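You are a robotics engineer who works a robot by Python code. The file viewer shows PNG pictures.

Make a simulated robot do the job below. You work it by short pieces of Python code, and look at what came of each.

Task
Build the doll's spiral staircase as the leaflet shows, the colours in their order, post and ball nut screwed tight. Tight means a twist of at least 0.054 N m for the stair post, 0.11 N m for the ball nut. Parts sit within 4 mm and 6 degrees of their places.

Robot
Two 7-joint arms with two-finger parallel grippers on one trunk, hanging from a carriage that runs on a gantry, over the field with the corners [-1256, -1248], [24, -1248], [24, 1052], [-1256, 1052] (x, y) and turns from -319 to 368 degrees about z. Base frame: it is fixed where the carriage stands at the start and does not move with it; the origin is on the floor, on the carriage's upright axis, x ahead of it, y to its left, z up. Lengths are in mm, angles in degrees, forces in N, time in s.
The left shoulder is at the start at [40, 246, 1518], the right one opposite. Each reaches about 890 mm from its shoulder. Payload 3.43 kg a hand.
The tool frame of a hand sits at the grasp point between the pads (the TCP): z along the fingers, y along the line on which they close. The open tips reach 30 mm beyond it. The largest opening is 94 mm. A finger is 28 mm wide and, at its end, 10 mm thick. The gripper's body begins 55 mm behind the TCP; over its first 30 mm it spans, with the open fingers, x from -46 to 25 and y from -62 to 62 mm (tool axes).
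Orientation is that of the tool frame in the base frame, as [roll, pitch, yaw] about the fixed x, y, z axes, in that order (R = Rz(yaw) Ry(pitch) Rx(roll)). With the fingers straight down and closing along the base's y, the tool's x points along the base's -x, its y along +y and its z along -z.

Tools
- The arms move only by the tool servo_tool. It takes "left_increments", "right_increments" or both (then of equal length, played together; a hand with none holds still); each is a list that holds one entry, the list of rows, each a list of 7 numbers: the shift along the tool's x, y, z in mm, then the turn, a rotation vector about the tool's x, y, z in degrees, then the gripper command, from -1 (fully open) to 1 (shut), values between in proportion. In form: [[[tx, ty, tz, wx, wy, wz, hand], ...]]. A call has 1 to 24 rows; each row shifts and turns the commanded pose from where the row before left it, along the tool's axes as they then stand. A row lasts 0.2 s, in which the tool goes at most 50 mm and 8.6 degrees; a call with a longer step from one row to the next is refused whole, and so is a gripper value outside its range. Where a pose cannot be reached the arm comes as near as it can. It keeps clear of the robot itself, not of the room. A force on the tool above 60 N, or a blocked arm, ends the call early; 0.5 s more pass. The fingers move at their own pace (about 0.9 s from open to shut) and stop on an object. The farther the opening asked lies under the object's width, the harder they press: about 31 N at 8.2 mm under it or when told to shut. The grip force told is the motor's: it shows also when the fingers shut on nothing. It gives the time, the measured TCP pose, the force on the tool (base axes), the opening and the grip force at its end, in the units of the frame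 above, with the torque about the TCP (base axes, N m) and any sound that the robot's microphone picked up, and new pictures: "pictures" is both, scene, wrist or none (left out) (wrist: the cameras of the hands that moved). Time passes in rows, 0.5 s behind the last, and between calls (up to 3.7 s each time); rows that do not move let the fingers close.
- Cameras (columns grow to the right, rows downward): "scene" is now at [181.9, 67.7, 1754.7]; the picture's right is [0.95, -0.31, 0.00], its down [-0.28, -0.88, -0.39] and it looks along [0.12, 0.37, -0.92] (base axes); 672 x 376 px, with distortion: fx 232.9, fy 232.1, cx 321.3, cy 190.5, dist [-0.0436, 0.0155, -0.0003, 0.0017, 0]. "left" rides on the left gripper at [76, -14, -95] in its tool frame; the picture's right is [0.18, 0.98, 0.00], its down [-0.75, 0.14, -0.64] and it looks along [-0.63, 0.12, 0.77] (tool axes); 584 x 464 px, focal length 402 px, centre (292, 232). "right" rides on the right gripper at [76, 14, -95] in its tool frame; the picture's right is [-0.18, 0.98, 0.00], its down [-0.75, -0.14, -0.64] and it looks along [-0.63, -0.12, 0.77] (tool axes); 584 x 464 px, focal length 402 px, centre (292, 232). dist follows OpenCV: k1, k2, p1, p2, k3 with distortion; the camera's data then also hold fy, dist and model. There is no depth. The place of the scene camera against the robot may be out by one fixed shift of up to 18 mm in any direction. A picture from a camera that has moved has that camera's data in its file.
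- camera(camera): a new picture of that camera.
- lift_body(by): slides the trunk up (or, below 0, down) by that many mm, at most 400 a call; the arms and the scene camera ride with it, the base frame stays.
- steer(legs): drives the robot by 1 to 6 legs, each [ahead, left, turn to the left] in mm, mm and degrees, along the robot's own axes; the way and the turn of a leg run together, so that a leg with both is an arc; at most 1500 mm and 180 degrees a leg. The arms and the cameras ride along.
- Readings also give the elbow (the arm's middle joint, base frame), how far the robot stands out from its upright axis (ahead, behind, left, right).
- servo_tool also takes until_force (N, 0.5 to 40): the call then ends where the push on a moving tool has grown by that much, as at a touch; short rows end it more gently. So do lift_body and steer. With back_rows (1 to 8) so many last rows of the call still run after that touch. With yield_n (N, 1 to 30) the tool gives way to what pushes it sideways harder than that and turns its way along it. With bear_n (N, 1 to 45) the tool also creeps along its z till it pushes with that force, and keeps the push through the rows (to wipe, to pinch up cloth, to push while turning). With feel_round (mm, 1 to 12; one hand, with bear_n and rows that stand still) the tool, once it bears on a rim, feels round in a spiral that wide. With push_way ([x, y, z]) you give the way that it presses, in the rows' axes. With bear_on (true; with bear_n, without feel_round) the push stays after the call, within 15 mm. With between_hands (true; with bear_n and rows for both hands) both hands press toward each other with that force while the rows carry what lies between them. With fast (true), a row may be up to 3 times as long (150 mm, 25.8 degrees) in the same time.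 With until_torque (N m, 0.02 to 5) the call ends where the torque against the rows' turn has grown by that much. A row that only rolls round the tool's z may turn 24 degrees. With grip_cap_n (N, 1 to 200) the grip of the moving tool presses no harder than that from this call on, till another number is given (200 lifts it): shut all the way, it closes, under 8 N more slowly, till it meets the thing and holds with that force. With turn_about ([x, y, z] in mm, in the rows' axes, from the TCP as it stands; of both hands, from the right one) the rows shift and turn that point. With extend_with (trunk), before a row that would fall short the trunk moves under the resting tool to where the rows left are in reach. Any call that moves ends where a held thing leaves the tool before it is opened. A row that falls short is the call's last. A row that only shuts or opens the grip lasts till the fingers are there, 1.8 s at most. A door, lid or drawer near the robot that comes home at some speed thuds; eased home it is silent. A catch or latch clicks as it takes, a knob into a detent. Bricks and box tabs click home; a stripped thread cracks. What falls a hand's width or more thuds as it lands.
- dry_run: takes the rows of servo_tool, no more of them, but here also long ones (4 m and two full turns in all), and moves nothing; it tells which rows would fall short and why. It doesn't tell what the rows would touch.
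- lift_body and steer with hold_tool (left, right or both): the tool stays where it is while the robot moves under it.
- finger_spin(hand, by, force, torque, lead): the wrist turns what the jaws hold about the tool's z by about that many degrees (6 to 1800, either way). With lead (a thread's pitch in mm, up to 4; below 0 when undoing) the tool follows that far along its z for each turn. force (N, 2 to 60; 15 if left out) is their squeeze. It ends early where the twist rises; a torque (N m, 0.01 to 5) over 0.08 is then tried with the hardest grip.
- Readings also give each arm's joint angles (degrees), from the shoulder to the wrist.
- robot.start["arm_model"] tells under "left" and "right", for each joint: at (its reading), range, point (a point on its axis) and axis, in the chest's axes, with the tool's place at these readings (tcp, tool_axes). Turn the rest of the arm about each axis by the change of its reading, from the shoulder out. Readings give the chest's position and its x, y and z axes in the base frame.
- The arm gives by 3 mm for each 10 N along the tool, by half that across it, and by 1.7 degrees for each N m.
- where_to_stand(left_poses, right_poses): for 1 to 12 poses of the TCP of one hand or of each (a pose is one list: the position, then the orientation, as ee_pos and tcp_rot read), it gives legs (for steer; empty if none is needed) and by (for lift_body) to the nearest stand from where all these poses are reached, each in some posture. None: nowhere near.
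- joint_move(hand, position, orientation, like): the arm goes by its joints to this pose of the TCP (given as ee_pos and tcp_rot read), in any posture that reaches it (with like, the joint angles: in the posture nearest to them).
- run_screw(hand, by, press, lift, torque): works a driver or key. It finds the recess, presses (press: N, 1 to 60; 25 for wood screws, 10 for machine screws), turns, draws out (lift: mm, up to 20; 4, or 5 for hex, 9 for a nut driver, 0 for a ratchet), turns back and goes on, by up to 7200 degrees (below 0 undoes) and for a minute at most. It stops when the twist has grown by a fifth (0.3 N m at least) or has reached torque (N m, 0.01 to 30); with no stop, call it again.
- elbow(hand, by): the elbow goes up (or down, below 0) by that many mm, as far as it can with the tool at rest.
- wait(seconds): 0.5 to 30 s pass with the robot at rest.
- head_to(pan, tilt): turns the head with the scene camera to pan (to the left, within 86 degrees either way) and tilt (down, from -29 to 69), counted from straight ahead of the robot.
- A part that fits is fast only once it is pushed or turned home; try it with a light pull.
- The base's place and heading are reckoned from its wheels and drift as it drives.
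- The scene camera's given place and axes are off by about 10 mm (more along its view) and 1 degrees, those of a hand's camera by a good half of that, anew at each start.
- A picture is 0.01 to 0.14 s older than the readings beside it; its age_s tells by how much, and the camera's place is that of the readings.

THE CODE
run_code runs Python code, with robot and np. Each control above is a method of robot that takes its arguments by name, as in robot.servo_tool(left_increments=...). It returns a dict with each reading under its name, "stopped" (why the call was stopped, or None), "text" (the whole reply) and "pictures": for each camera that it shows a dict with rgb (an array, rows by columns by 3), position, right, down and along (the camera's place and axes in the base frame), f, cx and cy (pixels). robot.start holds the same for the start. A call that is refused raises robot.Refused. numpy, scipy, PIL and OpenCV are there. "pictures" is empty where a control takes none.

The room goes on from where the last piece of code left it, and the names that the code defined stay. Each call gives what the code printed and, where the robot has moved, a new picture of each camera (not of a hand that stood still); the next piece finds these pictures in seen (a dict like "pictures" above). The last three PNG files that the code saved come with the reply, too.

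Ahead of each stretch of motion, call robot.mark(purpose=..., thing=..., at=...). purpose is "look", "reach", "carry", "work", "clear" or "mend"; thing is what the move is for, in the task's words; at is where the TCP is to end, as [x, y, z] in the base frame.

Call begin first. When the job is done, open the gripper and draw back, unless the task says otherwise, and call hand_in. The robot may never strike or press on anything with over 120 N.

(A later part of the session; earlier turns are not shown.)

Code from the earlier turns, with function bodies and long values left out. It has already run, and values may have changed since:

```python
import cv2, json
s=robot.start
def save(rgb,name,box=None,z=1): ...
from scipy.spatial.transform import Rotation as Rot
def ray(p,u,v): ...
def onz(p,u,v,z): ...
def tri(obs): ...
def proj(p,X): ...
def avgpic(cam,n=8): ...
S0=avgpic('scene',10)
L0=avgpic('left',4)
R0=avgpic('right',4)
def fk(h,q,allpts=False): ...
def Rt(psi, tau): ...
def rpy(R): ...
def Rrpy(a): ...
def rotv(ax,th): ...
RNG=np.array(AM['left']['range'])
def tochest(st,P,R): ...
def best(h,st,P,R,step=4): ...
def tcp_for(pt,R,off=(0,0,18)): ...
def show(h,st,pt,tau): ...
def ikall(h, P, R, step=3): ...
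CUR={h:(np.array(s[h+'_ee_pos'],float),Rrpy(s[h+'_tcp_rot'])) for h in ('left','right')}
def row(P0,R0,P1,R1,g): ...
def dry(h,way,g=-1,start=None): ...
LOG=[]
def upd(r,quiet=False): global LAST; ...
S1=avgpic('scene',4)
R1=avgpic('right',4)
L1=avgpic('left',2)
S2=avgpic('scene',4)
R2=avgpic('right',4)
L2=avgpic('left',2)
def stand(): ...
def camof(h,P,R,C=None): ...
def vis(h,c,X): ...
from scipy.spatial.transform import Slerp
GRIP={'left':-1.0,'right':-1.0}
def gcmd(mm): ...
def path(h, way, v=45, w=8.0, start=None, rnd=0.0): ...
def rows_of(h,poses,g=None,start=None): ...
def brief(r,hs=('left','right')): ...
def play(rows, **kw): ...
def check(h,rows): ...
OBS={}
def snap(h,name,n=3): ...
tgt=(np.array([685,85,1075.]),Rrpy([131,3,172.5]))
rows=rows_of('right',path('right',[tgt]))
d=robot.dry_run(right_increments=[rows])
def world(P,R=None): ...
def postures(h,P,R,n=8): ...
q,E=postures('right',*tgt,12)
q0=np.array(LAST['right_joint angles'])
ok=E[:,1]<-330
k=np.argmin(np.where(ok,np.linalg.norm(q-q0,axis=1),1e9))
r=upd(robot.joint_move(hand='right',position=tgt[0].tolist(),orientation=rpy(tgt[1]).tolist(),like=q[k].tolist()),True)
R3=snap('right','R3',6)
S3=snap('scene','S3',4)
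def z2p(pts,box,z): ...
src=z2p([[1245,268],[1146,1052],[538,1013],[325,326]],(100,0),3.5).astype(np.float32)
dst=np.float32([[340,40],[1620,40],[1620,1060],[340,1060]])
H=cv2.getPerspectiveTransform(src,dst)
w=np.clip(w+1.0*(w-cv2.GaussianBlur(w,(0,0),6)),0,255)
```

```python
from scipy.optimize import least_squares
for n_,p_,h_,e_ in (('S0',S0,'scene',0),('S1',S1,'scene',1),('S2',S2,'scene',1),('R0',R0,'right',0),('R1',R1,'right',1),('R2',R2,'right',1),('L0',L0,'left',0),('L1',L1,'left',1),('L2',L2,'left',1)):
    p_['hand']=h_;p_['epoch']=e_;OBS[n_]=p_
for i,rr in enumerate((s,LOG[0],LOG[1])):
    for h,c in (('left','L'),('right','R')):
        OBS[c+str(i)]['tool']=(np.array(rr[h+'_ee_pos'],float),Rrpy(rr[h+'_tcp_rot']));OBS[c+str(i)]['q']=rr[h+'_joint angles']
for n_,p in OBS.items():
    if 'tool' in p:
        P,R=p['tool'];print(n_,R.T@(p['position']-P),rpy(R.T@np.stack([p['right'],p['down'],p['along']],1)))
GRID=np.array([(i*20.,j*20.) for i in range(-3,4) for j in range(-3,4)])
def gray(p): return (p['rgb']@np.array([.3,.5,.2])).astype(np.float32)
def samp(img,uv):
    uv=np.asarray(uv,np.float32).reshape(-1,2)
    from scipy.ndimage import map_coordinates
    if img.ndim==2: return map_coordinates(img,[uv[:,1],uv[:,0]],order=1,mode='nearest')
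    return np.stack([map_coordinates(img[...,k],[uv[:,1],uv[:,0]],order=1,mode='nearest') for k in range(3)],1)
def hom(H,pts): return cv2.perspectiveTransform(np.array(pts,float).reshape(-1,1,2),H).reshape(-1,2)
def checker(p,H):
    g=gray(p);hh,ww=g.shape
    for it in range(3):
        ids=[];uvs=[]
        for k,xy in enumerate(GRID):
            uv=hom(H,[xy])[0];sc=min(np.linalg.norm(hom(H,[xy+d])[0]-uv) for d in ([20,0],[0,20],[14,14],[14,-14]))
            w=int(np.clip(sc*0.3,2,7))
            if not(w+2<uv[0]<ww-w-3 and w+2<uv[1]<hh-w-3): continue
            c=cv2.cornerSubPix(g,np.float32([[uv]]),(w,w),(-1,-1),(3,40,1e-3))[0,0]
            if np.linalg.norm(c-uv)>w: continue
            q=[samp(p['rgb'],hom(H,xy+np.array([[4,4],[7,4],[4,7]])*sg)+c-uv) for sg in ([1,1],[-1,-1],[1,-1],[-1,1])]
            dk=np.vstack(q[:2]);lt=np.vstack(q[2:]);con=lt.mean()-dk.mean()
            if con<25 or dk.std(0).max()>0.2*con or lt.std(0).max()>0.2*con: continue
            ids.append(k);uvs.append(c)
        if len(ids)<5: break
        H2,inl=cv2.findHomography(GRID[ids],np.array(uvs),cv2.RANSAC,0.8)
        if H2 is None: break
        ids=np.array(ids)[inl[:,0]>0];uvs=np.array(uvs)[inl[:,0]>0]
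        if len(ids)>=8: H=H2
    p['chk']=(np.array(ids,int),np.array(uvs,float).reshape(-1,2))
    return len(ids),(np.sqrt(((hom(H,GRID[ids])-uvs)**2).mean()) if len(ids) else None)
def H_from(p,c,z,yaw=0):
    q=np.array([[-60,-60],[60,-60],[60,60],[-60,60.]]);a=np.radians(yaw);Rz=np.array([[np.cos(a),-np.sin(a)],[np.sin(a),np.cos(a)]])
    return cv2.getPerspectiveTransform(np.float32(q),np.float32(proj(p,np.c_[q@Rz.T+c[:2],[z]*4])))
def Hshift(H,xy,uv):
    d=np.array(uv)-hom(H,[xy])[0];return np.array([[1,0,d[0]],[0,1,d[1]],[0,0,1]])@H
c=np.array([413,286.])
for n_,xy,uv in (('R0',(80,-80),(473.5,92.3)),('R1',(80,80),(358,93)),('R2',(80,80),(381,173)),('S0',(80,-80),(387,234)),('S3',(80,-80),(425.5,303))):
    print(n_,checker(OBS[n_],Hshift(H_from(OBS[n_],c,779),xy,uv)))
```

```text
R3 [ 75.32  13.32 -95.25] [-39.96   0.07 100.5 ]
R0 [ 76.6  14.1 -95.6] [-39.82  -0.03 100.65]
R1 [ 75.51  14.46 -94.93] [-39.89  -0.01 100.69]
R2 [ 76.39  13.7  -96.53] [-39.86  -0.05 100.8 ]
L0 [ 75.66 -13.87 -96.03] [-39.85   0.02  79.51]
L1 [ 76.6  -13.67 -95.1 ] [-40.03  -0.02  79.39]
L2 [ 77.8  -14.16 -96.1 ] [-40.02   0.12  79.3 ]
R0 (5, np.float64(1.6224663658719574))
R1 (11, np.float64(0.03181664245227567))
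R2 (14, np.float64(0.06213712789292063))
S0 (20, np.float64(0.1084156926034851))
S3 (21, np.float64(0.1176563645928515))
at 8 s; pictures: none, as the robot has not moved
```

```python
def checker(p,H):
    g=gray(p);hh,ww=g.shape
    for it in range(4):
        ids=[];uvs=[]
        for k,xy in enumerate(GRID):
            uv=hom(H,[xy])[0];sc=min(np.linalg.norm(hom(H,[xy+d])[0]-uv) for d in ([20,0],[0,20],[14,14],[14,-14]))
            w=int(np.clip(sc*0.3,2,7))
            if not(w+2<uv[0]<ww-w-3 and w+2<uv[1]<hh-w-3): continue
            c=cv2.cornerSubPix(g,np.float32([[uv]]),(w,w),(-1,-1),(3,40,1e-3))[0,0]
            if np.linalg.norm(c-uv)>w or np.linalg.norm(c-uv)<1e-4: continue
            q=[samp(p['rgb'],hom(H,xy+np.array([[4,4],[7,4],[4,7]])*sg)+c-uv) for sg in ([1,1],[-1,-1],[1,-1],[-1,1])]
            dk=np.vstack(q[:2]);lt=np.vstack(q[2:])
            if int(round(xy.sum()/20))%2: dk,lt=lt,dk
            con=lt.mean()-dk.mean()
            if con<20 or dk.std(0).max()>0.2*con or lt.std(0).max()>0.2*con: continue
            ids.append(k);uvs.append(c)
        if len(ids)<6: break
        H2,inl=cv2.findHomography(GRID[ids],np.array(uvs),cv2.RANSAC,0.8)
        if H2 is None: break
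        ids=np.array(ids)[inl[:,0]>0];uvs=np.array(uvs)[inl[:,0]>0]
        if len(ids)>=8: H=H2
    p['chk']=(np.array(ids,int),np.array(uvs,float).reshape(-1,2))
    return len(ids),(np.sqrt(((hom(H,GRID[ids])-uvs)**2).mean()) if len(ids) else None)
def pnp(p):
    ids,uv=p['chk'];K=np.array([[p['f'],0,p['cx']-.5],[0,p.get('fy',p['f']),p['cy']-.5],[0,0,1]])
    A=np.stack([p['right'],p['down'],p['along']],0);rv=Rot.from_matrix(A).as_rotvec().reshape(3,1).copy();tv=(A@(np.array([413,286,779.])-p['position'])).reshape(3,1).copy()
    ok,rv,tv=cv2.solvePnP(np.c_[GRID[ids],np.zeros(len(ids))],uv,K,p.get('dist'),rv,tv,True)
    A=Rot.from_rotvec(rv[:,0]).as_matrix();c=dict(p);c.update(position=-A.T@tv[:,0],right=A[0],down=A[1],along=A[2],cx=p['cx']-.5,cy=p['cy']-.5)
    c['rms']=np.sqrt(((proj(c,np.c_[GRID[ids],np.zeros(len(ids))])-uv)**2).mean())
    return c
for n_,xy,uv in (('R0',(80,-80),(473.5,92.3)),('R1',(80,80),(358,93)),('R2',(80,80),(381,173)),('S0',(80,-80),(387,234)),('S3',(80,-80),(425.5,303))):
    p=OBS[n_];print(n_,checker(p,Hshift(H_from(p,c[:2] if not isinstance(c,dict) else np.array([413,286.]),779),xy,uv)))
    cc=pnp(p);A=np.stack([p['right'],p['down'],p['along']],1)@np.stack([cc['right'],cc['down'],cc['along']],0)
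    print('  plate in base',p['position']-A@cc['position'],rpy(A),cc['rms'])
c1,c2=pnp(R1),pnp(R2)
print('boss',tri([(c1,*z2p([478,146],(180,0),6)),(c2,*z2p([341,402],(190,30),7))]))
print('stud',tri([(c1,*z2p([475,163],(180,0),6)),(c2,*z2p([325,455],(190,30),7))]))
print('pin top',tri([(c1,*z2p([795,402],(180,0),6)),(c2,*z2p([888,872],(190,30),7))]))
print('collar',tri([(c1,*z2p([787,335],(180,0),6)),(c2,*z2p([879,698],(190,30),7))]))
print('orange hub',tri([(c1,*z2p([319,46],(384,0),4)),(c2,*z2p([698,343],(404,0),5))]))
print('orange hole',tri([(c1,*z2p([316,265],(384,0),4)),(c2,*z2p([633,687],(404,0),5))]))
save(L2['rgb'],'a.png',(0,90,584,420),2.6)
save(R3['rgb'],'b.png',(0,90,584,420),2.6)
```

```text
R0 (10, np.float64(0.06691040212432267))
  plate in base [409.52 285.55 787.28] [ 0.92 -0.19  1.03] 0.0674087855022172
R1 (21, np.float64(0.062021620661567065))
  plate in base [412.37 286.74 785.2 ] [ 0.73 -0.37  0.98] 0.06279785521954467
R2 (28, np.float64(0.0665136367403576))
  plate in base [411.01 282.83 784.88] [ 0.62 -0.16  0.88] 0.06697887093124834
S0 (39, np.float64(0.1168647180861001))
  plate in base [435.57 264.55 763.61] [-1.19 -1.28  0.2 ] 0.11800648951241136
S3 (41, np.float64(0.11816288937269748))
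  plate in base [430.41 267.76 765.42] [-0.75 -1.57  0.32] 0.1193546789637848
boss (array([-0.78,  0.61, 11.86]), [0.0, 0.0])
stud (array([-1.73,  1.41, 26.27]), [0.2, 0.2])
pin top (array([33.07, 40.  , 43.29]), [0.3, 0.3])
collar (array([32.93, 39.96, 12.69]), [0.0, 0.0])
orange hub (array([ 24.86, 174.46,   2.68]), [0.0, 0.0])
orange hole (array([ 76.49, 181.24,  -9.62]), [0.1, 0.1])
at 8 s; pictures: a.png, b.png
```

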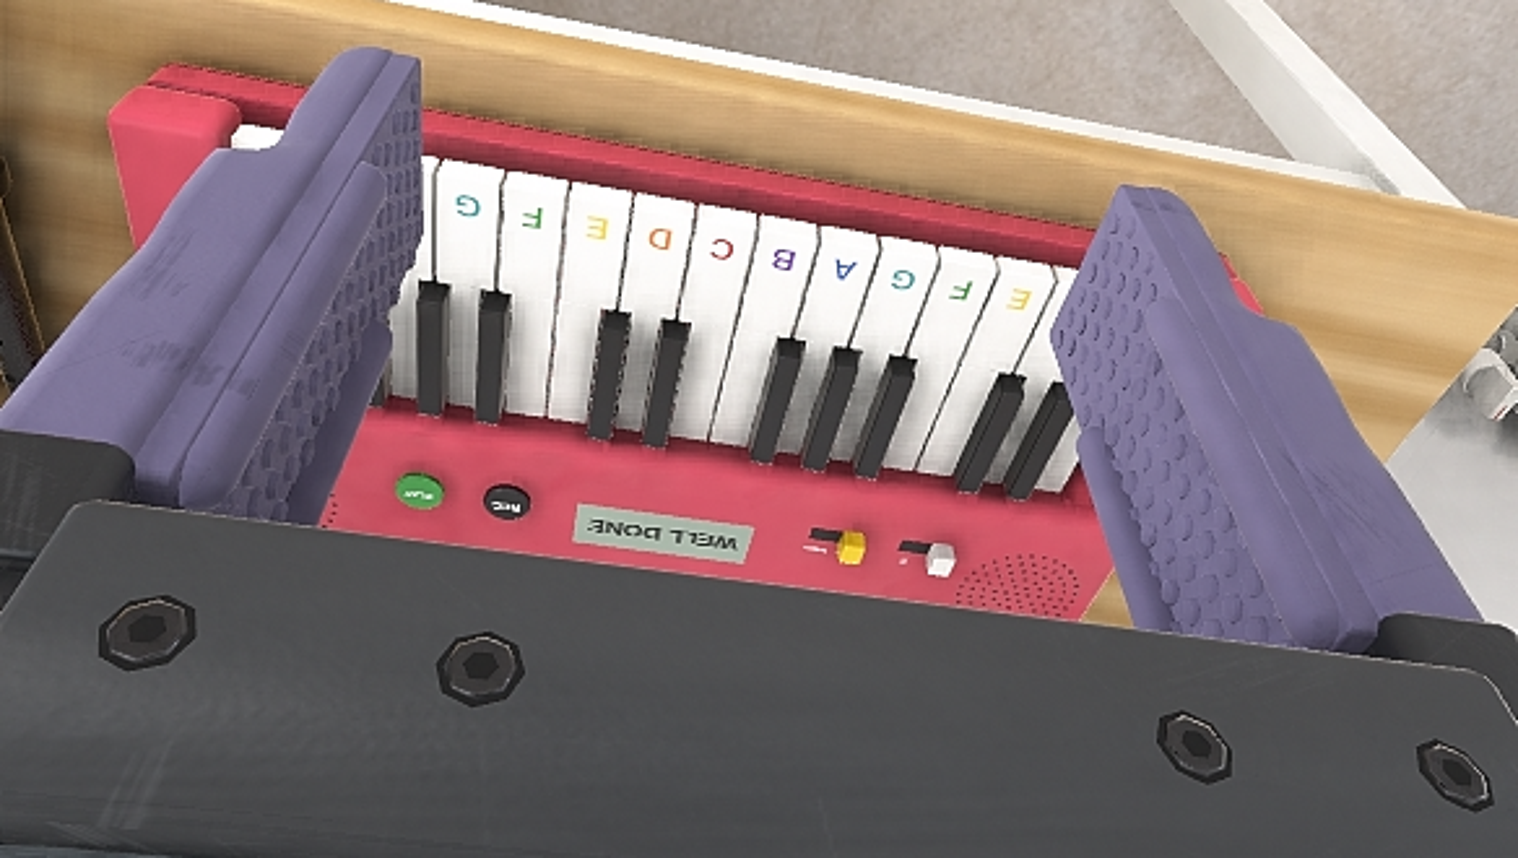

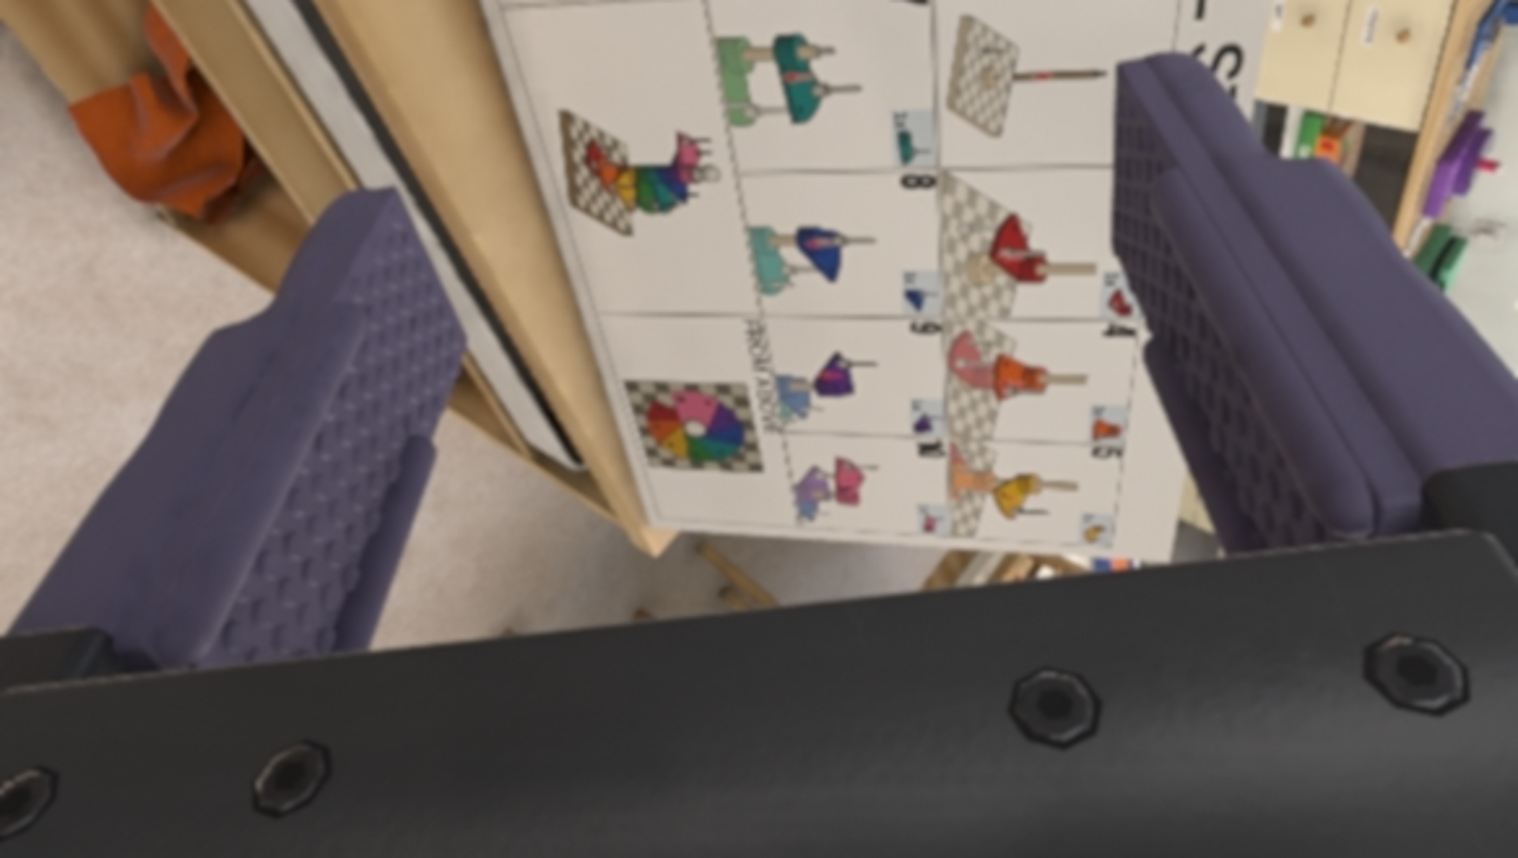

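```python
GF={'left':dict(scr=z2p([(147,632),(480,668),(1194,747),(1456,776)],(0,90),2.6),tip=z2p([(420,57),(422,243),(1119,184),(1049,335)],(0,90),2.6),gap=93.7),
    'right':dict(scr=z2p([(17,802),(291,778),(1054,706),(1416,674)],(0,90),2.6),tip=z2p([(392,187),(466,342),(1117,66),(1112,250)],(0,90),2.6),gap=93.9)}
CAMN={'left':(np.array([76.2,-14,-95.5]),Rrpy([-39.92,0,79.35])),'right':(np.array([76.2,14,-95.5]),Rrpy([-39.92,0,100.65]))}
def axes(p): return np.stack([p['right'],p['down'],p['along']],1)
def toolpose(p):
    # mean of the TCP reading and the one implied by the camera's place
    t,M=CAMN[p['hand']];P,R=p['tool']
    Rm=Rot.from_matrix([R,axes(p)@M.T]).mean().as_matrix()
    return (P+p['position']-Rm@t)/2,Rm
def rv(d): return Rot.from_rotvec(np.radians(d)).as_matrix()
HE={'left':np.zeros(6),'right':np.zeros(6),'scene':np.zeros(6)};PLATE=np.array([412,284,783,0.5]);DRIFT=np.zeros(3)
def mkcam(base,pos,A):
    c={k:base[k] for k in ('f','fy','dist','rgb') if k in base};c.update(cx=base['cx']-.5,cy=base['cy']-.5,position=pos,right=A[:,0],down=A[:,1],along=A[:,2]);return c
def toolcam(h,P=np.zeros(3),R=np.eye(3),he=None,base=dict(f=402.2,cx=292.,cy=232.)):
    e=(he or HE)[h];t,M=CAMN[h];return mkcam(base,P+R@(t+e[:3]),R@rv(e[3:])@M)
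def cal(p,he=None,dp=np.zeros(6),drift=None):
    he=he or HE;h=p['hand']
    if h=='scene':
        A=axes(p);c=mkcam(p,p['position']+dp[:3]+A@he[h][:3],rv(dp[3:])@A@rv(he[h][3:]))
    else:
        if 'tp' not in p: p['tp']=toolpose(p)
        P,R=p['tp'];c=toolcam(h,P+dp[:3],rv(dp[3:])@R,he,p)
    if p.get('epoch',1)==0:
        d=DRIFT if drift is None else drift;Rz=rv([0,0,d[2]]);c=mkcam(p,Rz@c['position']+[d[0],d[1],0],Rz@axes(c))
    return c
def platepts(xy,pl=None,z=0):
    pl=PLATE if pl is None else pl;xy=np.atleast_2d(xy)
    X=np.c_[xy,np.full(len(xy),z)] if xy.shape[1]==2 else xy
    return X@rv([0,0,pl[3]]).T+pl[:3]
G0=np.array([25,20,-60,25,40,-60,13.,-13])
def bundle(names=None,verbose=True):
    global PLATE,DRIFT,GEO
    names=names or [n for n,p in OBS.items() if 'chk' in p and len(p['chk'][0])>=6]
    def res(x,split=False):
        he={'left':x[0:6],'right':x[6:12],'scene':x[12:18]};pl=x[18:22];dr=x[22:25];G=x[25:33];out=[]
        out+=[he['left']/[3,3,3,.4,.4,.4],he['right']/[3,3,3,.4,.4,.4],he['scene']/[10,10,15,1,1,1],dr/[4,4,.3],(G-G0)/[1,20,20,1,20,20,3,3],[(G[6]+G[7])/1.0]]
        for h in ('left','right'):
            c=toolcam(h,he=he);g=GF[h]['gap']/2
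            out.append((proj(c,[[G[3],-G[4],G[5]],[G[0],-G[1],G[2]],[G[0],G[1],G[2]],[G[3],G[4],G[5]]])-GF[h]['scr']).ravel()/0.7)
            out.append((proj(c,[[G[6],-g,30],[G[7],-g,30],[G[6],g,30],[G[7],g,30]])-GF[h]['tip']).ravel()/np.array([1,2,1,3,1,2,1,3]))
        for i,n in enumerate(names):
            dp=x[33+6*i:39+6*i];p=OBS[n];ids,uv=p['chk']
            out.append(dp/[.4,.4,.4,.05,.05,.05]);out.append((proj(cal(p,he,dp,dr),platepts(GRID[ids],pl))-uv).ravel()/0.2)
        return out if split else np.concatenate(out)
    x0=np.r_[HE['left'],HE['right'],HE['scene'],PLATE,DRIFT,G0,np.zeros(6*len(names))]
    o=least_squares(res,x0);x=o.x;sd=np.sqrt(np.diag(np.linalg.inv(o.jac.T@o.jac)))
    HE.update(left=x[0:6],right=x[6:12],scene=x[12:18]);PLATE=x[18:22];DRIFT=x[22:25];GEO=x[25:33]
    for i,n in enumerate(names): OBS[n]['dp']=x[33+6*i:39+6*i]
    print('cost',2*o.cost,len(o.fun));print('L',x[:6],sd[:6]);print('R',x[6:12],sd[6:12]);print('S',x[12:18]);print('plate',PLATE,sd[18:22],'drift',DRIFT,'geo',GEO)
    if verbose:
        for n in names: print(' ',n,OBS[n]['dp'])
        print([np.round(a,1) for a in res(x,True)[6:10]])
bundle()
cs=cal(S3,dp=S3['dp'])
def s3(u,v,z): return onz(cs,*z2p([u,v],(240,175),5),PLATE[2]+z)
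print('post',s3(541,206,5),s3(718,155,5),s3(733,151,5));print('ball',s3(676,400,10))
for n,a,b in (('red',(379,189),(346,254)),('orange',(698,303),(753,276)),('yellow',(346,746),(285,803)),('green',(980,247),(906,259)),('teal',(149,380),(93,354)),('blue',(276,505),(321,569)),('pink',(543,722),(496,647))):
    A=s3(*a,2.7);B=s3(*b,-9.6);d=B-A;print(n,A,np.hypot(*d[:2]),np.degrees(np.arctan2(d[1],d[0]))%360)
print(platepts([[24.86,174.46,2.68]]))
print('post bottom end',tri([(cal(L0),*z2p([392,533],(0,0),4)),(cs,*z2p([541,206],(240,175),5))]))
print('post stud',tri([(cal(R1,dp=R1['dp']),*z2p([748,298],(384,0),4)),(cs,*z2p([733,151],(240,175),5))]))
```

```text
cost 97.03926826303315 370
L [-0.27 -1.26  0.28  0.05 -0.21 -0.27] [0.59 0.37 0.48 0.11 0.26 0.17]
R [-2.46  1.29  3.41  0.65  0.22  0.04] [0.53 0.31 0.41 0.07 0.09 0.15]
S [ -0.27  -8.32 -19.29   0.39  -1.58  -0.07]
plate [412.91 282.4  781.66   0.93] [0.7  0.42 0.5  0.15] drift [ 1.7   0.51 -0.01] geo [ 24.7   20.91 -62.16  24.59  38.21 -62.11  13.78 -13.29]
  S3 [ 0.08 -0.    0.03 -0.   -0.02 -0.01]
  S0 [-0.08  0.01 -0.02  0.    0.02  0.01]
  R0 [ 0.1  -0.01  0.05 -0.   -0.01 -0.01]
  R1 [-0.14 -0.64 -0.47 -0.05  0.02 -0.01]
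  R2 [ 0.04  0.64  0.4   0.02 -0.01  0.01]
[array([-0.2,  0. , -0. ,  0.2,  0.2, -0.2, -0.2, -0.2]), array([-0.2,  0.8,  0.2, -0.4,  0.8,  0.3, -0.2,  0.4]), array([-0.3,  0.2,  0.1, -0.5,  0. ,  0.5, -0.2, -0.1]), array([ 0.9, -0.3,  0.5,  0. ,  0.2, -0.4, -0.1, -0.2])]
post [351.18 559.67 786.66] [492.63 558.03 786.66] [504.74 557.63 786.66]
ball [393.1  397.4  791.66]
red [239.33 609.03 784.36] 53.33883499417225 225.34312370860903
orange [435.59 457.39 784.36] 50.6416683754667 9.643721495968443
yellow [114.21 256.61 784.36] 52.16876943867638 204.33065835980094
green [649.62 434.26 784.36] 51.27270456186458 169.18943922049837
teal [ 41.82 519.75 784.36] 50.43740050494667 139.14479878253505
blue [108.09 411.53 784.36] 51.10126714924013 290.2994097745741
pink [238.81 233.9  784.36] 51.685023888212896 106.2383568857661
[[434.93 457.24 784.34]]
post bottom end (array([351.95, 560.44, 784.84]), [0.5, 0.5])
post stud (array([502.59, 555.68, 793.83]), [0.4, 0.4])
at 8 s; pictures: none, as the robot has not moved
```

```python
Rp=Rt(179,25);gp=np.array([422,558.5,788.]);Pp=tcp_for(gp,Rp,(0,0,20))
postures('left',Pp,Rp)
for psi in (120,150,170):
    Rq=Rt(psi,-65);Pq=tcp_for(platepts([[0,0,26+70]])[0],Rq,(0,0,20));print(psi,Pq,Rq[:,2]);postures('left',Pq,Rq,5)
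    print(dry('left',[(Pp+[0,0,70],Rp),(Pp,Rp),(Pp+[0,0,60],Rp),(Pq+[0,20,50],Rq),(Pq,Rq)])['text'])
```

```text
[  80.02  -12.48  144.65   68.17   44.24   31.33 -153.  ] [365.21 190.65 -83.17]
[  66.18  -19.82  111.87   58.74   71.56   12.38 -132.  ] [ 335.88  158.63 -143.35]
[  15.56    8.68  -16.11   67.48   46.94 -112.57  -39.  ] [ 159.16  288.75 -315.84]
[  11.97    5.14   -4.5    72.5    18.25 -110.17  -18.  ] [ 140.53  274.13 -323.85]
[  11.73    1.17    6.92   73.03  -11.22 -109.93    3.  ] [ 139.26  256.89 -325.27]
[  14.85   -2.29   18.19   69.1   -40.2  -111.75   24.  ] [ 155.61  242.44 -319.98]
[  61.57   28.04 -101.26   55.57  -77.92    4.18  117.  ] [ 312.74  378.38 -154.61]
[  79.97   20.15 -145.28   67.48  -46.94   30.19  141.  ] [354.77 346.17 -81.82]
120 [403.85 298.1  886.11] [ 0.45 -0.78 -0.42]
[-12.43 -20.33  21.28  95.92 -75.39 -36.5  -18.  ] [  -0.74  139.17 -320.39]
[-14.26   8.86  -9.48 100.31 -49.3  -16.91   0.  ] [ -12.71  293.3  -332.82]
[  0.23  35.1  -44.3  103.04 -19.11  -6.23  21.  ] [  63.58  423.11 -289.67]
[ 34.4   45.33 -94.06 103.34  11.53  -5.13  42.  ] [ 185.29  465.21 -216.08]
[  66.76   31.3  -142.98  101.21   41.88  -13.24   63.  ] [ 305.14  406.11 -141.05]
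left hand would fall short: row 1, 2, 3, 4, 5 (row 1: the arm would meet the robot's body; short by 241.0 mm and 12.0 degrees; another posture of the arm reaches the last pose; with extend_with the robot looks for a place from which the rows are in reach)
150 [397.21 291.46 886.11] [ 0.78 -0.45 -0.42]
[-32.85 -20.95  -1.51 106.64 -27.36 -20.66 -27.  ] [-105.16  124.27 -282.53]
[-25.63   7.11 -26.3  107.52  -1.21 -16.71  -6.  ] [ -80.88  274.38 -316.8 ]
[ -5.47  28.87 -58.33 106.78  25.01 -19.99  15.  ] [  26.85  386.46 -309.71]
[  29.14   34.64 -103.97  104.57   49.82  -30.76   36.  ] [ 177.55  413.82 -262.2 ]
[  58.68   18.15 -146.94  101.36   71.65  -49.06   57.  ] [ 305.93  335.49 -192.54]
left hand would fall short: row 1, 2, 3, 4, 5 (row 1: the arm would meet the robot's body; short by 241.0 mm and 12.0 degrees; another posture of the arm reaches the last pose; with extend_with the robot looks for a place from which the rows are in reach)
170 [395.06 285.55 886.11] [ 0.89 -0.16 -0.42]
[  67.87   -1.29 -137.64  100.52  -55.87  -94.68 -171.  ] [ 344.6   217.49 -148.85]
[-36.23 -19.46 -18.23 104.5    5.61  -7.52 -27.  ] [-122.87  124.09 -272.63]
[-21.55   5.34 -43.94 102.96  35.22 -13.54  -6.  ] [ -63.69  256.08 -323.91]
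[  6.72  20.85 -81.93  99.23  64.07 -29.9   15.  ] [  82.71  337.84 -324.87]
[  72.08   -1.95 -143.89  103.31  -31.03  -93.4   171.  ] [ 353.79  216.24 -128.07]
left hand would fall short: row 1, 2, 3, 4 (row 1: the arm would meet the robot's body; short by 241.0 mm and 12.0 degrees; another posture of the arm reaches the last pose; with extend_with the robot looks for a place from which the rows are in reach)
at 8 s; pictures: scene
```

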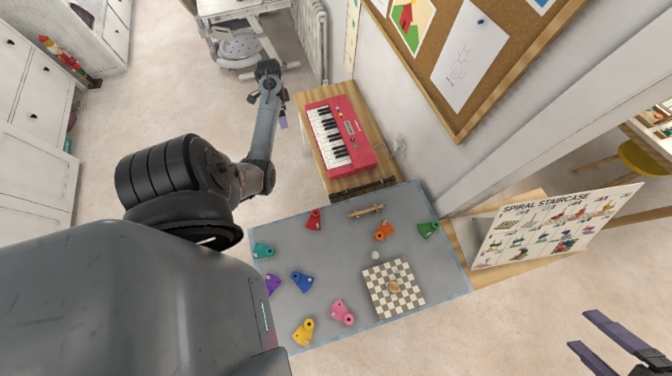

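```python
def pickq(h,P,R,like,w=None):
    q,E=ikall(h,*tochest(stand(),P,R),step=2)
    k=np.argmin((((q-like)*(np.ones(7) if w is None else w))**2).sum(1));return q[k],E[k]
def jpath(h,q1,q0=None,n=7):
    q0=np.array(LAST[h+'_joint angles']) if q0 is None else q0
    for t in np.linspace(0,1,n):
        P,T,pts,_=fk(h,q0+(q1-q0)*t,True);P,T=world(P,T);print('   tcp',P,'z',T[:,2],'x',T[:,0],'wrist',world(pts[5]),'el',world(pts[3]))
def jmove(h,P,R,q):
    r=upd(robot.joint_move(hand=h,position=[float(v) for v in P],orientation=rpy(R).tolist(),like=[float(v) for v in q]),True);brief(r,[h]);return r
Rp=Rt(179,15);Pp=tcp_for(gp,Rp,(0,0,20));Ppre=Pp-Rp[:,2]*55
postures('left',Ppre,Rp,10)
q,E=pickq('left',Ppre,Rp,[12,12,-15,80,45,-110,-35]);print(q,E);jpath('left',q)
robot.mark(purpose='reach',thing='stair post',at=Pp.tolist())
jmove('left',Ppre,Rp,q);print(Ppre,rpy(Rp))
L3=snap('left','L3',4);save(L3['rgb'],'a.png',(120,0,460,320),4)
```

```text
[  90.65  -19.06  143.51   86.02   42.12   17.86 -159.  ] [366.57 153.18 -21.48]
[   9.45   10.69  -12.57   86.59   38.31 -113.64  -30.  ] [ 125.    302.36 -324.63]
[   7.83    7.43   -6.27   88.21   24.15 -112.18  -21.  ] [ 116.62  286.63 -329.03]
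[   6.97    3.13    1.7    89.21    5.2  -111.34   -9.  ] [ 112.09  265.64 -331.95]
[   7.29   -0.05    7.59   89.12   -9.03 -111.42    0.  ] [ 113.79  250.06 -332.12]
[   8.44   -3.15   13.54   88.29  -23.24 -112.11    9.  ] [ 119.83  234.91 -330.55]
[  11.27   -7.17   21.88   86.02  -42.13 -114.18   21.  ] [ 134.44  215.51 -325.43]
[ 63.62  40.   -93.72  77.78 -77.57  -6.47 126.  ] [ 289.58  440.06 -126.07]
[  79.39   36.45 -121.39   82.04  -62.17    7.07  135.  ] [320.47 426.   -69.1 ]
[  91.58   27.59 -145.95   85.87  -43.04   17.5   147.  ] [348.98 387.6  -17.42]
[  10.73   12.53  -16.3    85.34   46.19 -114.85  -35.  ] [ 131.46  311.14 -321.22]
   tcp [ 216.26 1006.21  920.59] z [ 0. -0. -1.] x [-1.   -0.01 -0.  ] wrist [ 216.15 1006.23 1110.59] el [ 100.39  667.96 1066.51]
   tcp [286.19 956.94 911.45] z [-0.05 -0.02 -1.  ] x [-1.   -0.01  0.05] wrist [ 296.22  961.03 1101.14] el [ 111.62  656.1  1062.55]
   tcp [346.96 893.81 900.8 ] z [-0.1  -0.03 -0.99] x [-0.99 -0.01  0.1 ] wrist [ 366.57  899.96 1089.69] el [ 121.9   642.73 1058.68]
   tcp [395.21 818.99 889.63] z [-0.15 -0.03 -0.99] x [-0.99 -0.    0.15] wrist [ 423.6   825.45 1077.38] el [ 130.89  628.1  1054.99]
   tcp [428.17 735.53 878.77] z [-0.19 -0.03 -0.98] x [-0.98  0.    0.19] wrist [ 464.43  740.77 1065.21] el [ 138.35  612.56 1051.6 ]
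   tcp [443.86 647.18 868.9 ] z [-0.23 -0.01 -0.97] x [-0.97  0.01  0.23] wrist [ 487.05  649.91 1053.91] el [ 144.11  596.49 1048.58]
   tcp [441.3  558.21 860.44] z [-0.26  0.   -0.97] x [-0.97  0.02  0.26] wrist [ 490.48  557.25 1043.96] el [ 148.09  580.33 1045.96]
Traceback (most recent call last):
  File "code20", line 15, in <module>
    jmove('left',Ppre,Rp,q);print(Ppre,rpy(Rp))
    ~~~~~^^^^^^^^^^^^^^^^^^
  File "code20", line 10, in jmove
    r=upd(robot.joint_move(hand=h,position=[float(v) for v in P],orientation=rpy(R).tolist(),like=[float(v) for v in q]),True);brief(r,[h]);return r
          ~~~~~~~~~~~~~~~~^^^^^^^^^^^^^^^^^^^^^^^^^^^^^^^^^^^^^^^^^^^^^^^^^^^^^^^^^^^^^^^^^^^^^^^^^^^^^^^^^^^^^^^^^^^^^^
Refused: it found no way there; nothing moved
at 8 s; pictures: scene
```

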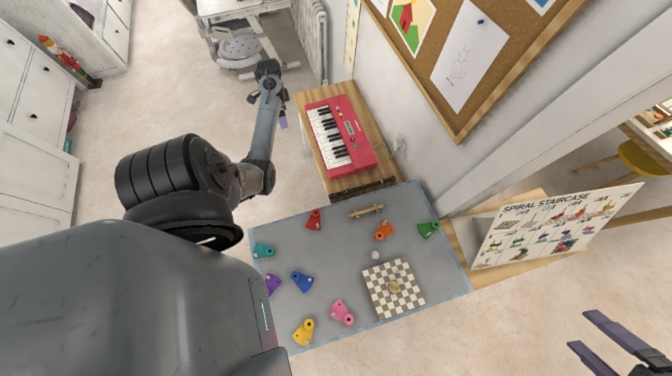

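```python
for tau in (15,10,5,0):
    Rp=Rt(179,tau);Pp=tcp_for(gp,Rp,(0,0,20));Ppre=Pp-Rp[:,2]*55
    print(tau,dry('left',[(Ppre,Rp)])['text']);print('   ',dry('left',[(Pp,Rp)])['text'])
    rows=rows_of('left',path('left',[(Ppre,Rp),(Pp,Rp)]));check('left',rows)
    rows=rows_of('left',path('left',[([400,820,890],Rt(179,tau/2)),(Ppre,Rp),(Pp,Rp)],rnd=2));check('left',rows)
def jac(h,q):
    P,T,pts,axs=fk(h,q,True);return P,T,np.vstack([np.cross(axs,P-pts).T/1000,axs.T])
def simik(h,poses,q0=None,W=None,sub=3):
    q=np.array(LAST[h+'_joint angles'] if q0 is None else q0,float);out=[];W=np.ones(7) if W is None else W
    for P1,R1 in poses:
        Pc,Rc=tochest(stand(),P1,R1)
        for it in range(sub+4):
            P,T,J=jac(h,q);e=np.r_[(Pc-P)/1000,Rot.from_matrix(Rc@T.T).as_rotvec()]/max(1,sub-it)
            w=W.copy()
            for k in range(3):
                dq=np.degrees(w*(J.T@np.linalg.solve((J*w)@J.T+1e-5*np.eye(6),e)))
                bad=((q+dq<RNG[:,0]+1)|(q+dq>RNG[:,1]-1))&(w>0)
                if not bad.any(): break
                w[bad]=0
            q=np.clip(q+np.clip(dq,-10,10),RNG[:,0],RNG[:,1])
        P,T,pts,_=fk(h,q,True);out.append((q.copy(),pts[3],np.linalg.norm(P-Pc)))
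    return out
for a in simik('left',path('left',[(Ppre,Rp),(Pp,Rp)])): print(*a)
```

```text
15 left hand would fall short: row 1 (row 1: the arm would meet the robot's body; short by 195.0 mm and 5.0 degrees; another posture of the arm reaches the last pose; with extend_with the robot looks for a place from which the rows are in reach)
    left hand would fall short: row 1 (row 1: the arm would meet the robot's body; short by 79.0 mm and 2.0 degrees; another posture of the arm reaches the last pose; with extend_with the robot looks for a place from which the rows are in reach)
dry 13 left hand would fall short: row 8, 9, 10, 11, 12 (row 8: the arm would meet the robot's body; short by 22.0 mm and 1.0 degrees; another posture of the arm reaches the last pose; with extend_with the robot looks for a place from which the rows are in reach)
dry 13 left hand would fall short: row 9, 10, 11, 12 (row 9: the arm would meet the robot's body; short by 34.0 mm and 1.0 degrees; another posture of the arm reaches the last pose; with extend_with the robot looks for a place from which the rows are in reach)
10 left hand would fall short: row 1 (row 1: the arm would meet the robot's body; short by 148.0 mm and 3.0 degrees; another posture of the arm reaches the last pose; with extend_with the robot looks for a place from which the rows are in reach)
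    every row is in reach
dry 13 left hand would fall short: row 9, 10, 11, 12 (row 9: the arm would meet the robot's body; short by 32.0 mm and 1.0 degrees; another posture of the arm reaches the last pose; with extend_with the robot looks for a place from which the rows are in reach)
dry 13 left hand would fall short: row 10, 11, 12 (row 10: the arm would meet the robot's body; short by 44.0 mm and 1.0 degrees; another posture of the arm reaches the last pose; with extend_with the robot looks for a place from which the rows are in reach)
5 left hand would fall short: row 1 (row 1: the arm would meet the robot's body; short by 100.0 mm and 2.0 degrees; another posture of the arm reaches the last pose; with extend_with the robot looks for a place from which the rows are in reach)
    every row is in reach
dry 13 left hand would fall short: row 10, 11 (row 10: the arm would meet the robot's body; short by 32.0 mm and 0.0 degrees; another posture of the arm reaches the last pose; with extend_with the robot looks for a place from which the rows are in reach)
dry 13 every row is in reach
0 every row is in reach
    every row is in reach
dry 13 every row is in reach
dry 13 every row is in reach
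[   4.31   16.93   62.06   86.17   17.05 -103.76  -80.06] [  78.39  371.33 -314.07] 1.530555893832145e-13
[   2.48   12.68   57.81   91.82   18.52 -104.64  -76.82] [  70.73  346.4  -323.71] 2.360884497795176e-13
[   0.51    9.1    53.     96.57   19.89 -105.03  -73.04] [  61.77  324.47 -330.41] 1.1718571004216928e-13
[  -1.55    6.25   47.63  100.47   21.13 -105.02  -68.71] [  52.04  306.07 -334.73] 1.3923737144427707e-13
[  -3.59    4.18   41.74  103.54   22.25 -104.69  -63.85] [  42.27  291.67 -337.19] 5.684341886080802e-14
[  -5.44    2.92   35.4   105.78   23.25 -104.13  -58.51] [  33.44  281.58 -338.34] 1.7053025658242404e-13
[  -6.89    2.45   28.7   107.17   24.16 -103.42  -52.78] [  26.71  275.71 -338.71] 8.038873388460929e-14
[  -7.74    2.65   21.79  107.73   25.01 -102.65  -46.81] [  23.3   273.45 -338.74] 2.7847474288855413e-13
[  -7.78    3.28   14.83  107.42   25.83 -101.87  -40.78] [  24.26  273.59 -338.78] 1.7053025658242404e-13
[  -6.91    4.05    7.98  106.26   26.62 -101.11  -34.89] [  30.14  274.46 -338.93] 1.797546735911271e-13
[  -5.14    4.62    1.39  104.24   27.38 -100.34  -29.33] [  40.91  274.23 -339.09] 1.2710574864626038e-13
[ -3.48   3.7   -2.29 100.39  27.84 -97.63 -26.57] [  50.66  266.77 -339.46] 1.7053025658242404e-13
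[ -3.12   0.12   0.71  93.44  26.9  -90.36 -29.05] [  52.83  247.26 -340.01] 4.2915840113384717e-13
at 8 s; pictures: scene
```

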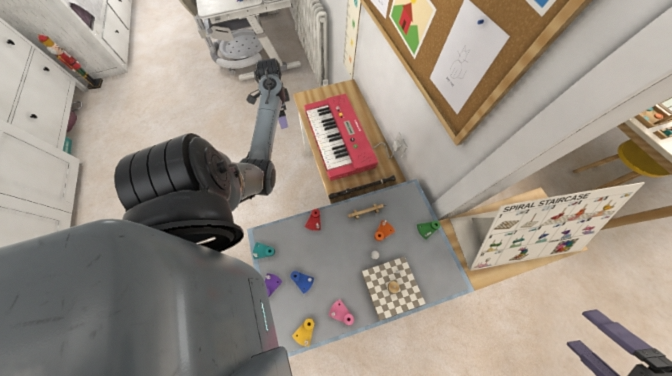

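```python
Rpre=Rt(179,1);Ppre=gp+[-2,0,75]
poses=path('left',[(Ppre,Rpre)]);rows=rows_of('left',poses,gcmd(48))
d=robot.dry_run(left_increments=[rows]);print(d['text'])
assert 'every row' in d['text']
robot.mark(purpose='reach',thing='stair post',at=[424,558,808])
play({'left':rows});print(Ppre,rpy(Rpre))
L3=snap('left','L3',4);save(L3['rgb'],'a.png',(120,0,460,320),4)
```

```text
every row is in reach
t 10.9 stopped: None chest [18.9, 269.0, 1368.0]
  left [422.4, 559.8, 862.7] [179.9, -1.0, 179.4] F [0.6, -0.6, -0.5] T [0.01, 0.02, -0.01] gap 47.9 0.1 q [-1.2, 8.4, -8.7, 100.2, 43.0, -101.9, -34.8] el [80.6, 557.8, 1031.3]
  > left joints allow a turn about the tool's z of: [200.0, 0.0]
[420.  558.5 863. ] [180.  -1. 179.]
at 11 s; pictures: scene, left, a.png
```

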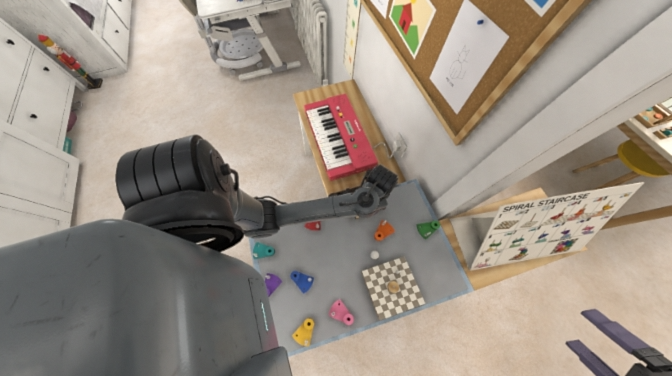

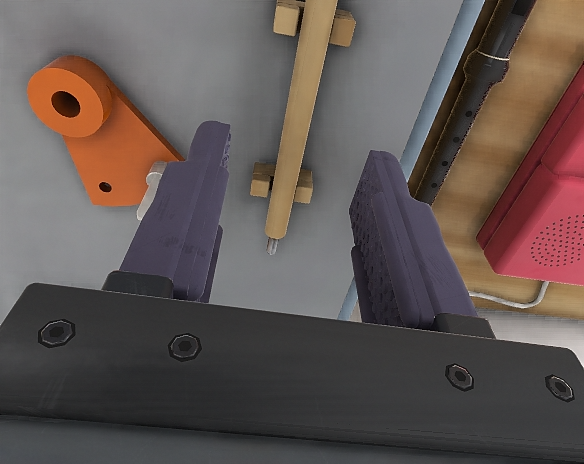

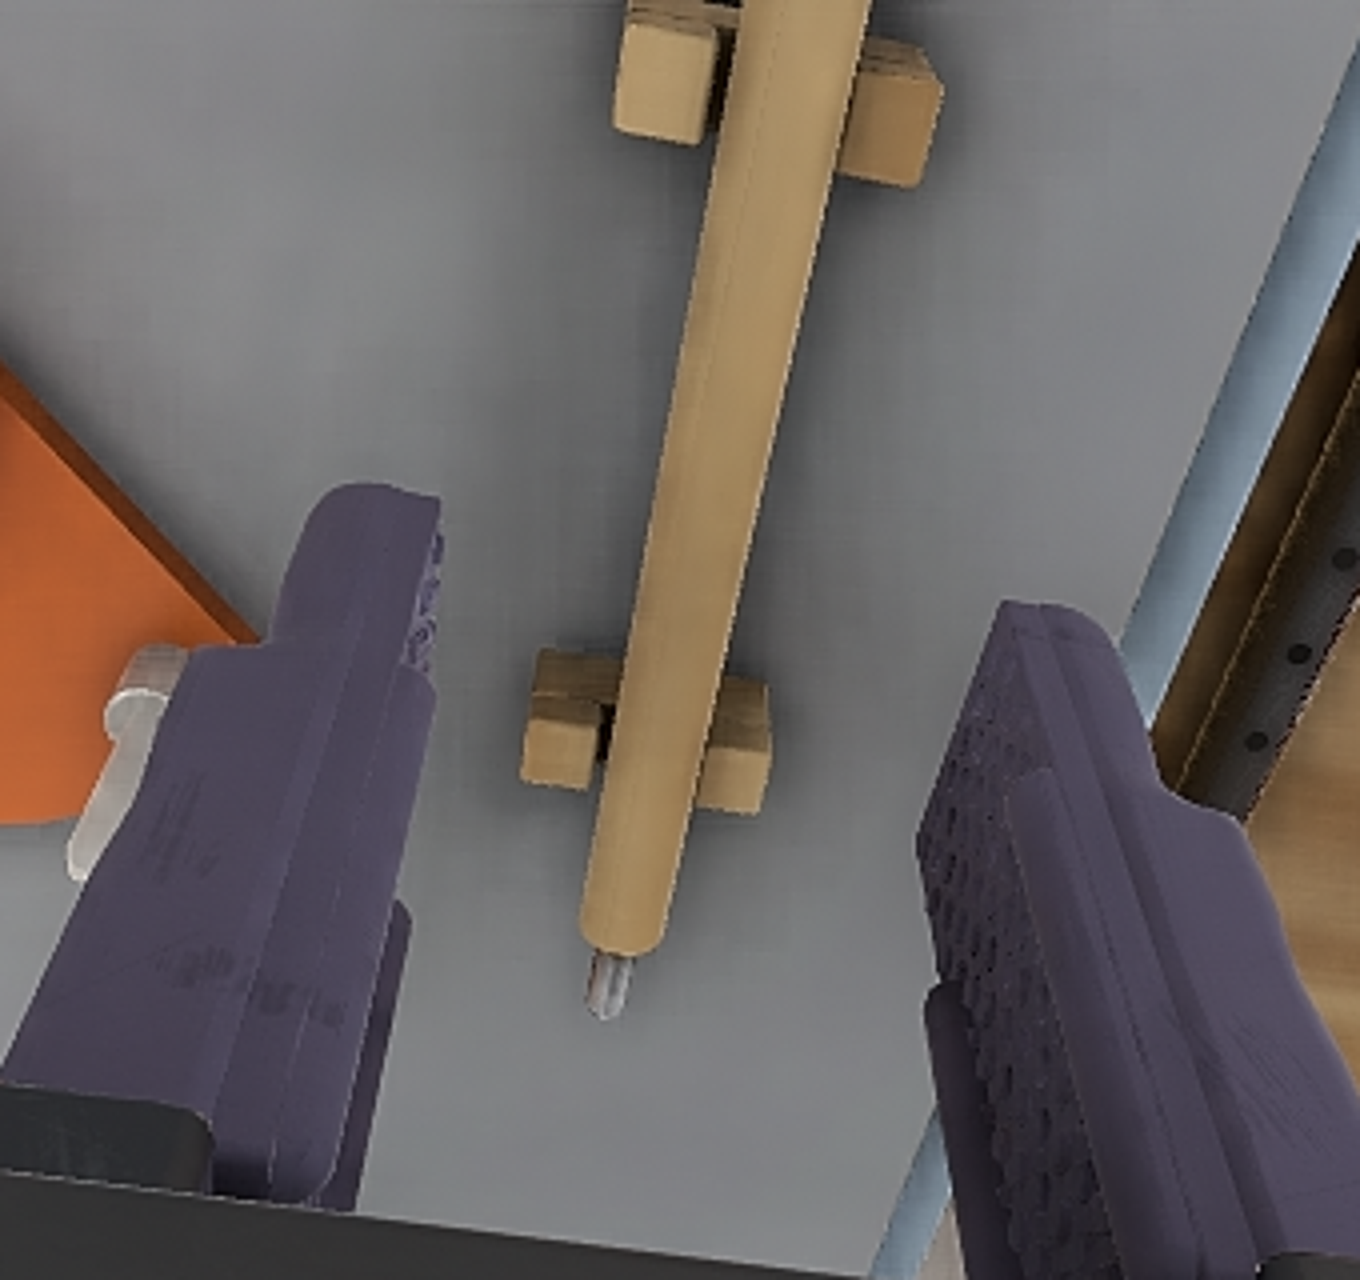

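```python
def edgepts(p,c,X,X2,rng_=4,mask=None,minc=8):
    # X: 3D points on the outline, X2: the same a little further along it; returns found pixels, normals, ok
    uv=proj(c,X);t=proj(c,X2)-uv;t/=np.linalg.norm(t,axis=1)[:,None];n=np.c_[t[:,1],-t[:,0]]
    ss=np.arange(-rng_,rng_+.01,.2)
    if 'sm' not in p: p['sm']=cv2.GaussianBlur(p['rgb'].astype(np.float32),(0,0),0.8)
    Q=uv[:,None]+ss[None,:,None]*n[:,None]
    g=np.linalg.norm(samp(p['sm'],Q+n[:,None]*.7)-samp(p['sm'],Q-n[:,None]*.7),axis=1).reshape(len(uv),-1)
    k=g.argmax(1);gm=g.max(1);w=np.clip(g-0.7*gm[:,None],0,None)*(np.abs(ss[None]-ss[k][:,None])<1.6)
    sv=(w*ss).sum(1)/np.maximum(w.sum(1),1e-9)
    f=uv+sv[:,None]*n
    ok=(gm>minc)&(k>0)&(k<len(ss)-1)&(f[:,0]>2)&(f[:,0]<581)&(f[:,1]>2)&(f[:,1]<461)
    if mask is not None: ok&=mask(f)
    return f,n,ok
def circ(c,r,a,R=np.eye(3)):
    a=np.radians(a);return np.array(c)+np.c_[r*np.cos(a),r*np.sin(a),0*a]@R.T
def fitcirc(p,c,C,r,fix='z',ang=np.arange(0,360,6),rngs=(6,3,2),R=np.eye(3),mask=None):
    x=np.array([*C,r],float);free=[0,1,3] if fix=='z' else ([0,1,2] if fix=='r' else [0,1])
    for rg in rngs:
        f,n,ok=edgepts(p,c,circ(x[:3],x[3],ang,R),circ(x[:3],x[3],ang+1,R),rg,mask)
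        def res(v):
            y=x.copy();y[free]=v;return ((proj(c,circ(y[:3],y[3],ang,R))-f)*n).sum(1)[ok]
        o=least_squares(res,x[free],loss='cauchy',f_scale=rg/6);x[free]=o.x
    return x,int(ok.sum()),round(float(np.median(np.abs(o.fun))),2)
cl=cal(L3);cr=cal(R2,dp=R2['dp']);cr1=cal(R1,dp=R1['dp'])
print('hub',tri([(cl,65.5,104),(cr,*z2p([698,343],(404,0),5)),(cr1,*z2p([319,46],(384,0),4))]))
print('hole',tri([(cl,105,187),(cr,*z2p([633,687],(404,0),5)),(cr1,*z2p([316,265],(384,0),4))]))
for p,c in ((L3,cl),(R2,cr)):
    C=onz(c,*((65.5,104) if p is L3 else z2p([698,343],(404,0),5)),784)
    print(fitcirc(p,c,C,5.7),fitcirc(p,c,C,15.5))
    C=onz(c,*((105,187) if p is L3 else z2p([633,687],(404,0),5)),772);print(fitcirc(p,c,C,2.8,rngs=(3,2)))
zz=lambda u,v:z2p([u,v],(120,0),4)
print('post end',tri([(cl,*zz(623,930)),(cr1,*z2p([769,232],(384,0),4))]))
print('stud tip',tri([(cl,*zz(605,1012)),(cr1,*z2p([750,297],(384,0),4))]))
print('cradle corner',tri([(cl,*zz(520,780)),(cr1,*z2p([716,139],(384,0),4))]))
for z in (786,788,790):
    print(z,[onz(cl,*zz(*u),z) for u in ((742,0),(871,0),(581,925),(665,937),(616,127),(530,700),(537,650))])
```

```text
hub (array([435.18, 457.94, 782.7 ]), [0.6, 0.4, 0.1])
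hole (array([486.85, 465.46, 770.56]), [0.7, 0.4, 0.3])
(array([433.99, 458.59, 784.  ,   6.05]), 60, 0.05) (array([433.96, 458.61, 784.  ,  15.89]), 60, 0.09)
(array([484.89, 466.  , 772.  ,   3.25]), 60, 0.05)
(array([435.29, 457.4 , 784.  ,   5.78]), 60, 0.06) (array([435.22, 457.35, 784.  ,  16.06]), 60, 0.06)
(array([486.52, 464.97, 772.  ,   2.88]), 60, 0.04)
post end (array([492.47, 562.67, 782.58]), [0.6, 0.6])
stud tip (array([507.4 , 562.14, 783.24]), [0.2, 0.2])
cradle corner (array([468.9 , 545.33, 783.62]), [0.7, 0.7])
786 [array([374.57, 555.69, 786.  ]), array([372.41, 567.72, 786.  ]), array([489.11, 556.08, 786.  ]), array([489.2 , 567.94, 786.  ]), array([387.6 , 545.61, 786.  ]), array([454.37, 544.89, 786.  ]), array([447.21, 544.9 , 786.  ])]
788 [array([374.27, 555.57, 788.  ]), array([372.13, 567.46, 788.  ]), array([487.48, 555.95, 788.  ]), array([487.58, 567.67, 788.  ]), array([387.14, 545.6 , 788.  ]), array([453.15, 544.89, 788.  ]), array([446.06, 544.91, 788.  ])]
790 [array([373.96, 555.45, 790.  ]), array([371.85, 567.19, 790.  ]), array([485.86, 555.83, 790.  ]), array([485.95, 567.41, 790.  ]), array([386.68, 545.59, 790.  ]), array([451.92, 544.89, 790.  ]), array([444.92, 544.91, 790.  ])]
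at 11 s; pictures: none, as the robot has not moved
```

```python
def go(h,way,g=None,v=45,w=8.0,rnd=0,extra=[],**kw):
    rows=rows_of(h,path(h,way,v,w,rnd=rnd),g)+extra
    d=robot.dry_run(**{h+'_increments':[rows[:24]]})
    assert 'every row' in d['text'],d['text']
    r=play({h:rows},**kw);P,R=way[-1]
    print('  err',CUR[h][0]-P,np.degrees(Rot.from_matrix(CUR[h][1]@R.T).as_rotvec()));return r
def still(g,n=1): return [[0,0,0,0,0,0,float(g)]]*n
gp=np.array([432,561.7,783.]);Rp=Rt(180.1,7);Pp=tcp_for(gp,Rp,(0,0,20))
go('left',[(Pp,Rp)],gcmd(34),v=20)
L4=snap('left','L4',3);cl4=cal(L4)
save(L4['rgb'],'a.png',(120,0,460,320),4)
print(proj(cl4,[[492,561.9,783],[400,561.9,783]]))
```

```text
t 12.1 stopped: None chest [18.9, 269.0, 1368.0]
  left [431.9, 559.9, 804.1] [180.0, -6.9, 179.8] F [-0.4, 0.2, 0.8] T [-0.02, -0.03, 0.0] gap 34.0 0.1 q [3.8, 3.3, -4.8, 84.3, 40.1, -96.2, -36.5] el [114.0, 530.9, 1032.2]
  > left joints allow a turn about the tool's z of: [230.0, -240.0]
  err [-2.54 -1.8   1.25] [-0.  -0.1 -0.3]
[[270.99 316.4 ]
 [318.37 103.46]]
at 12 s; pictures: scene, left, a.png
```

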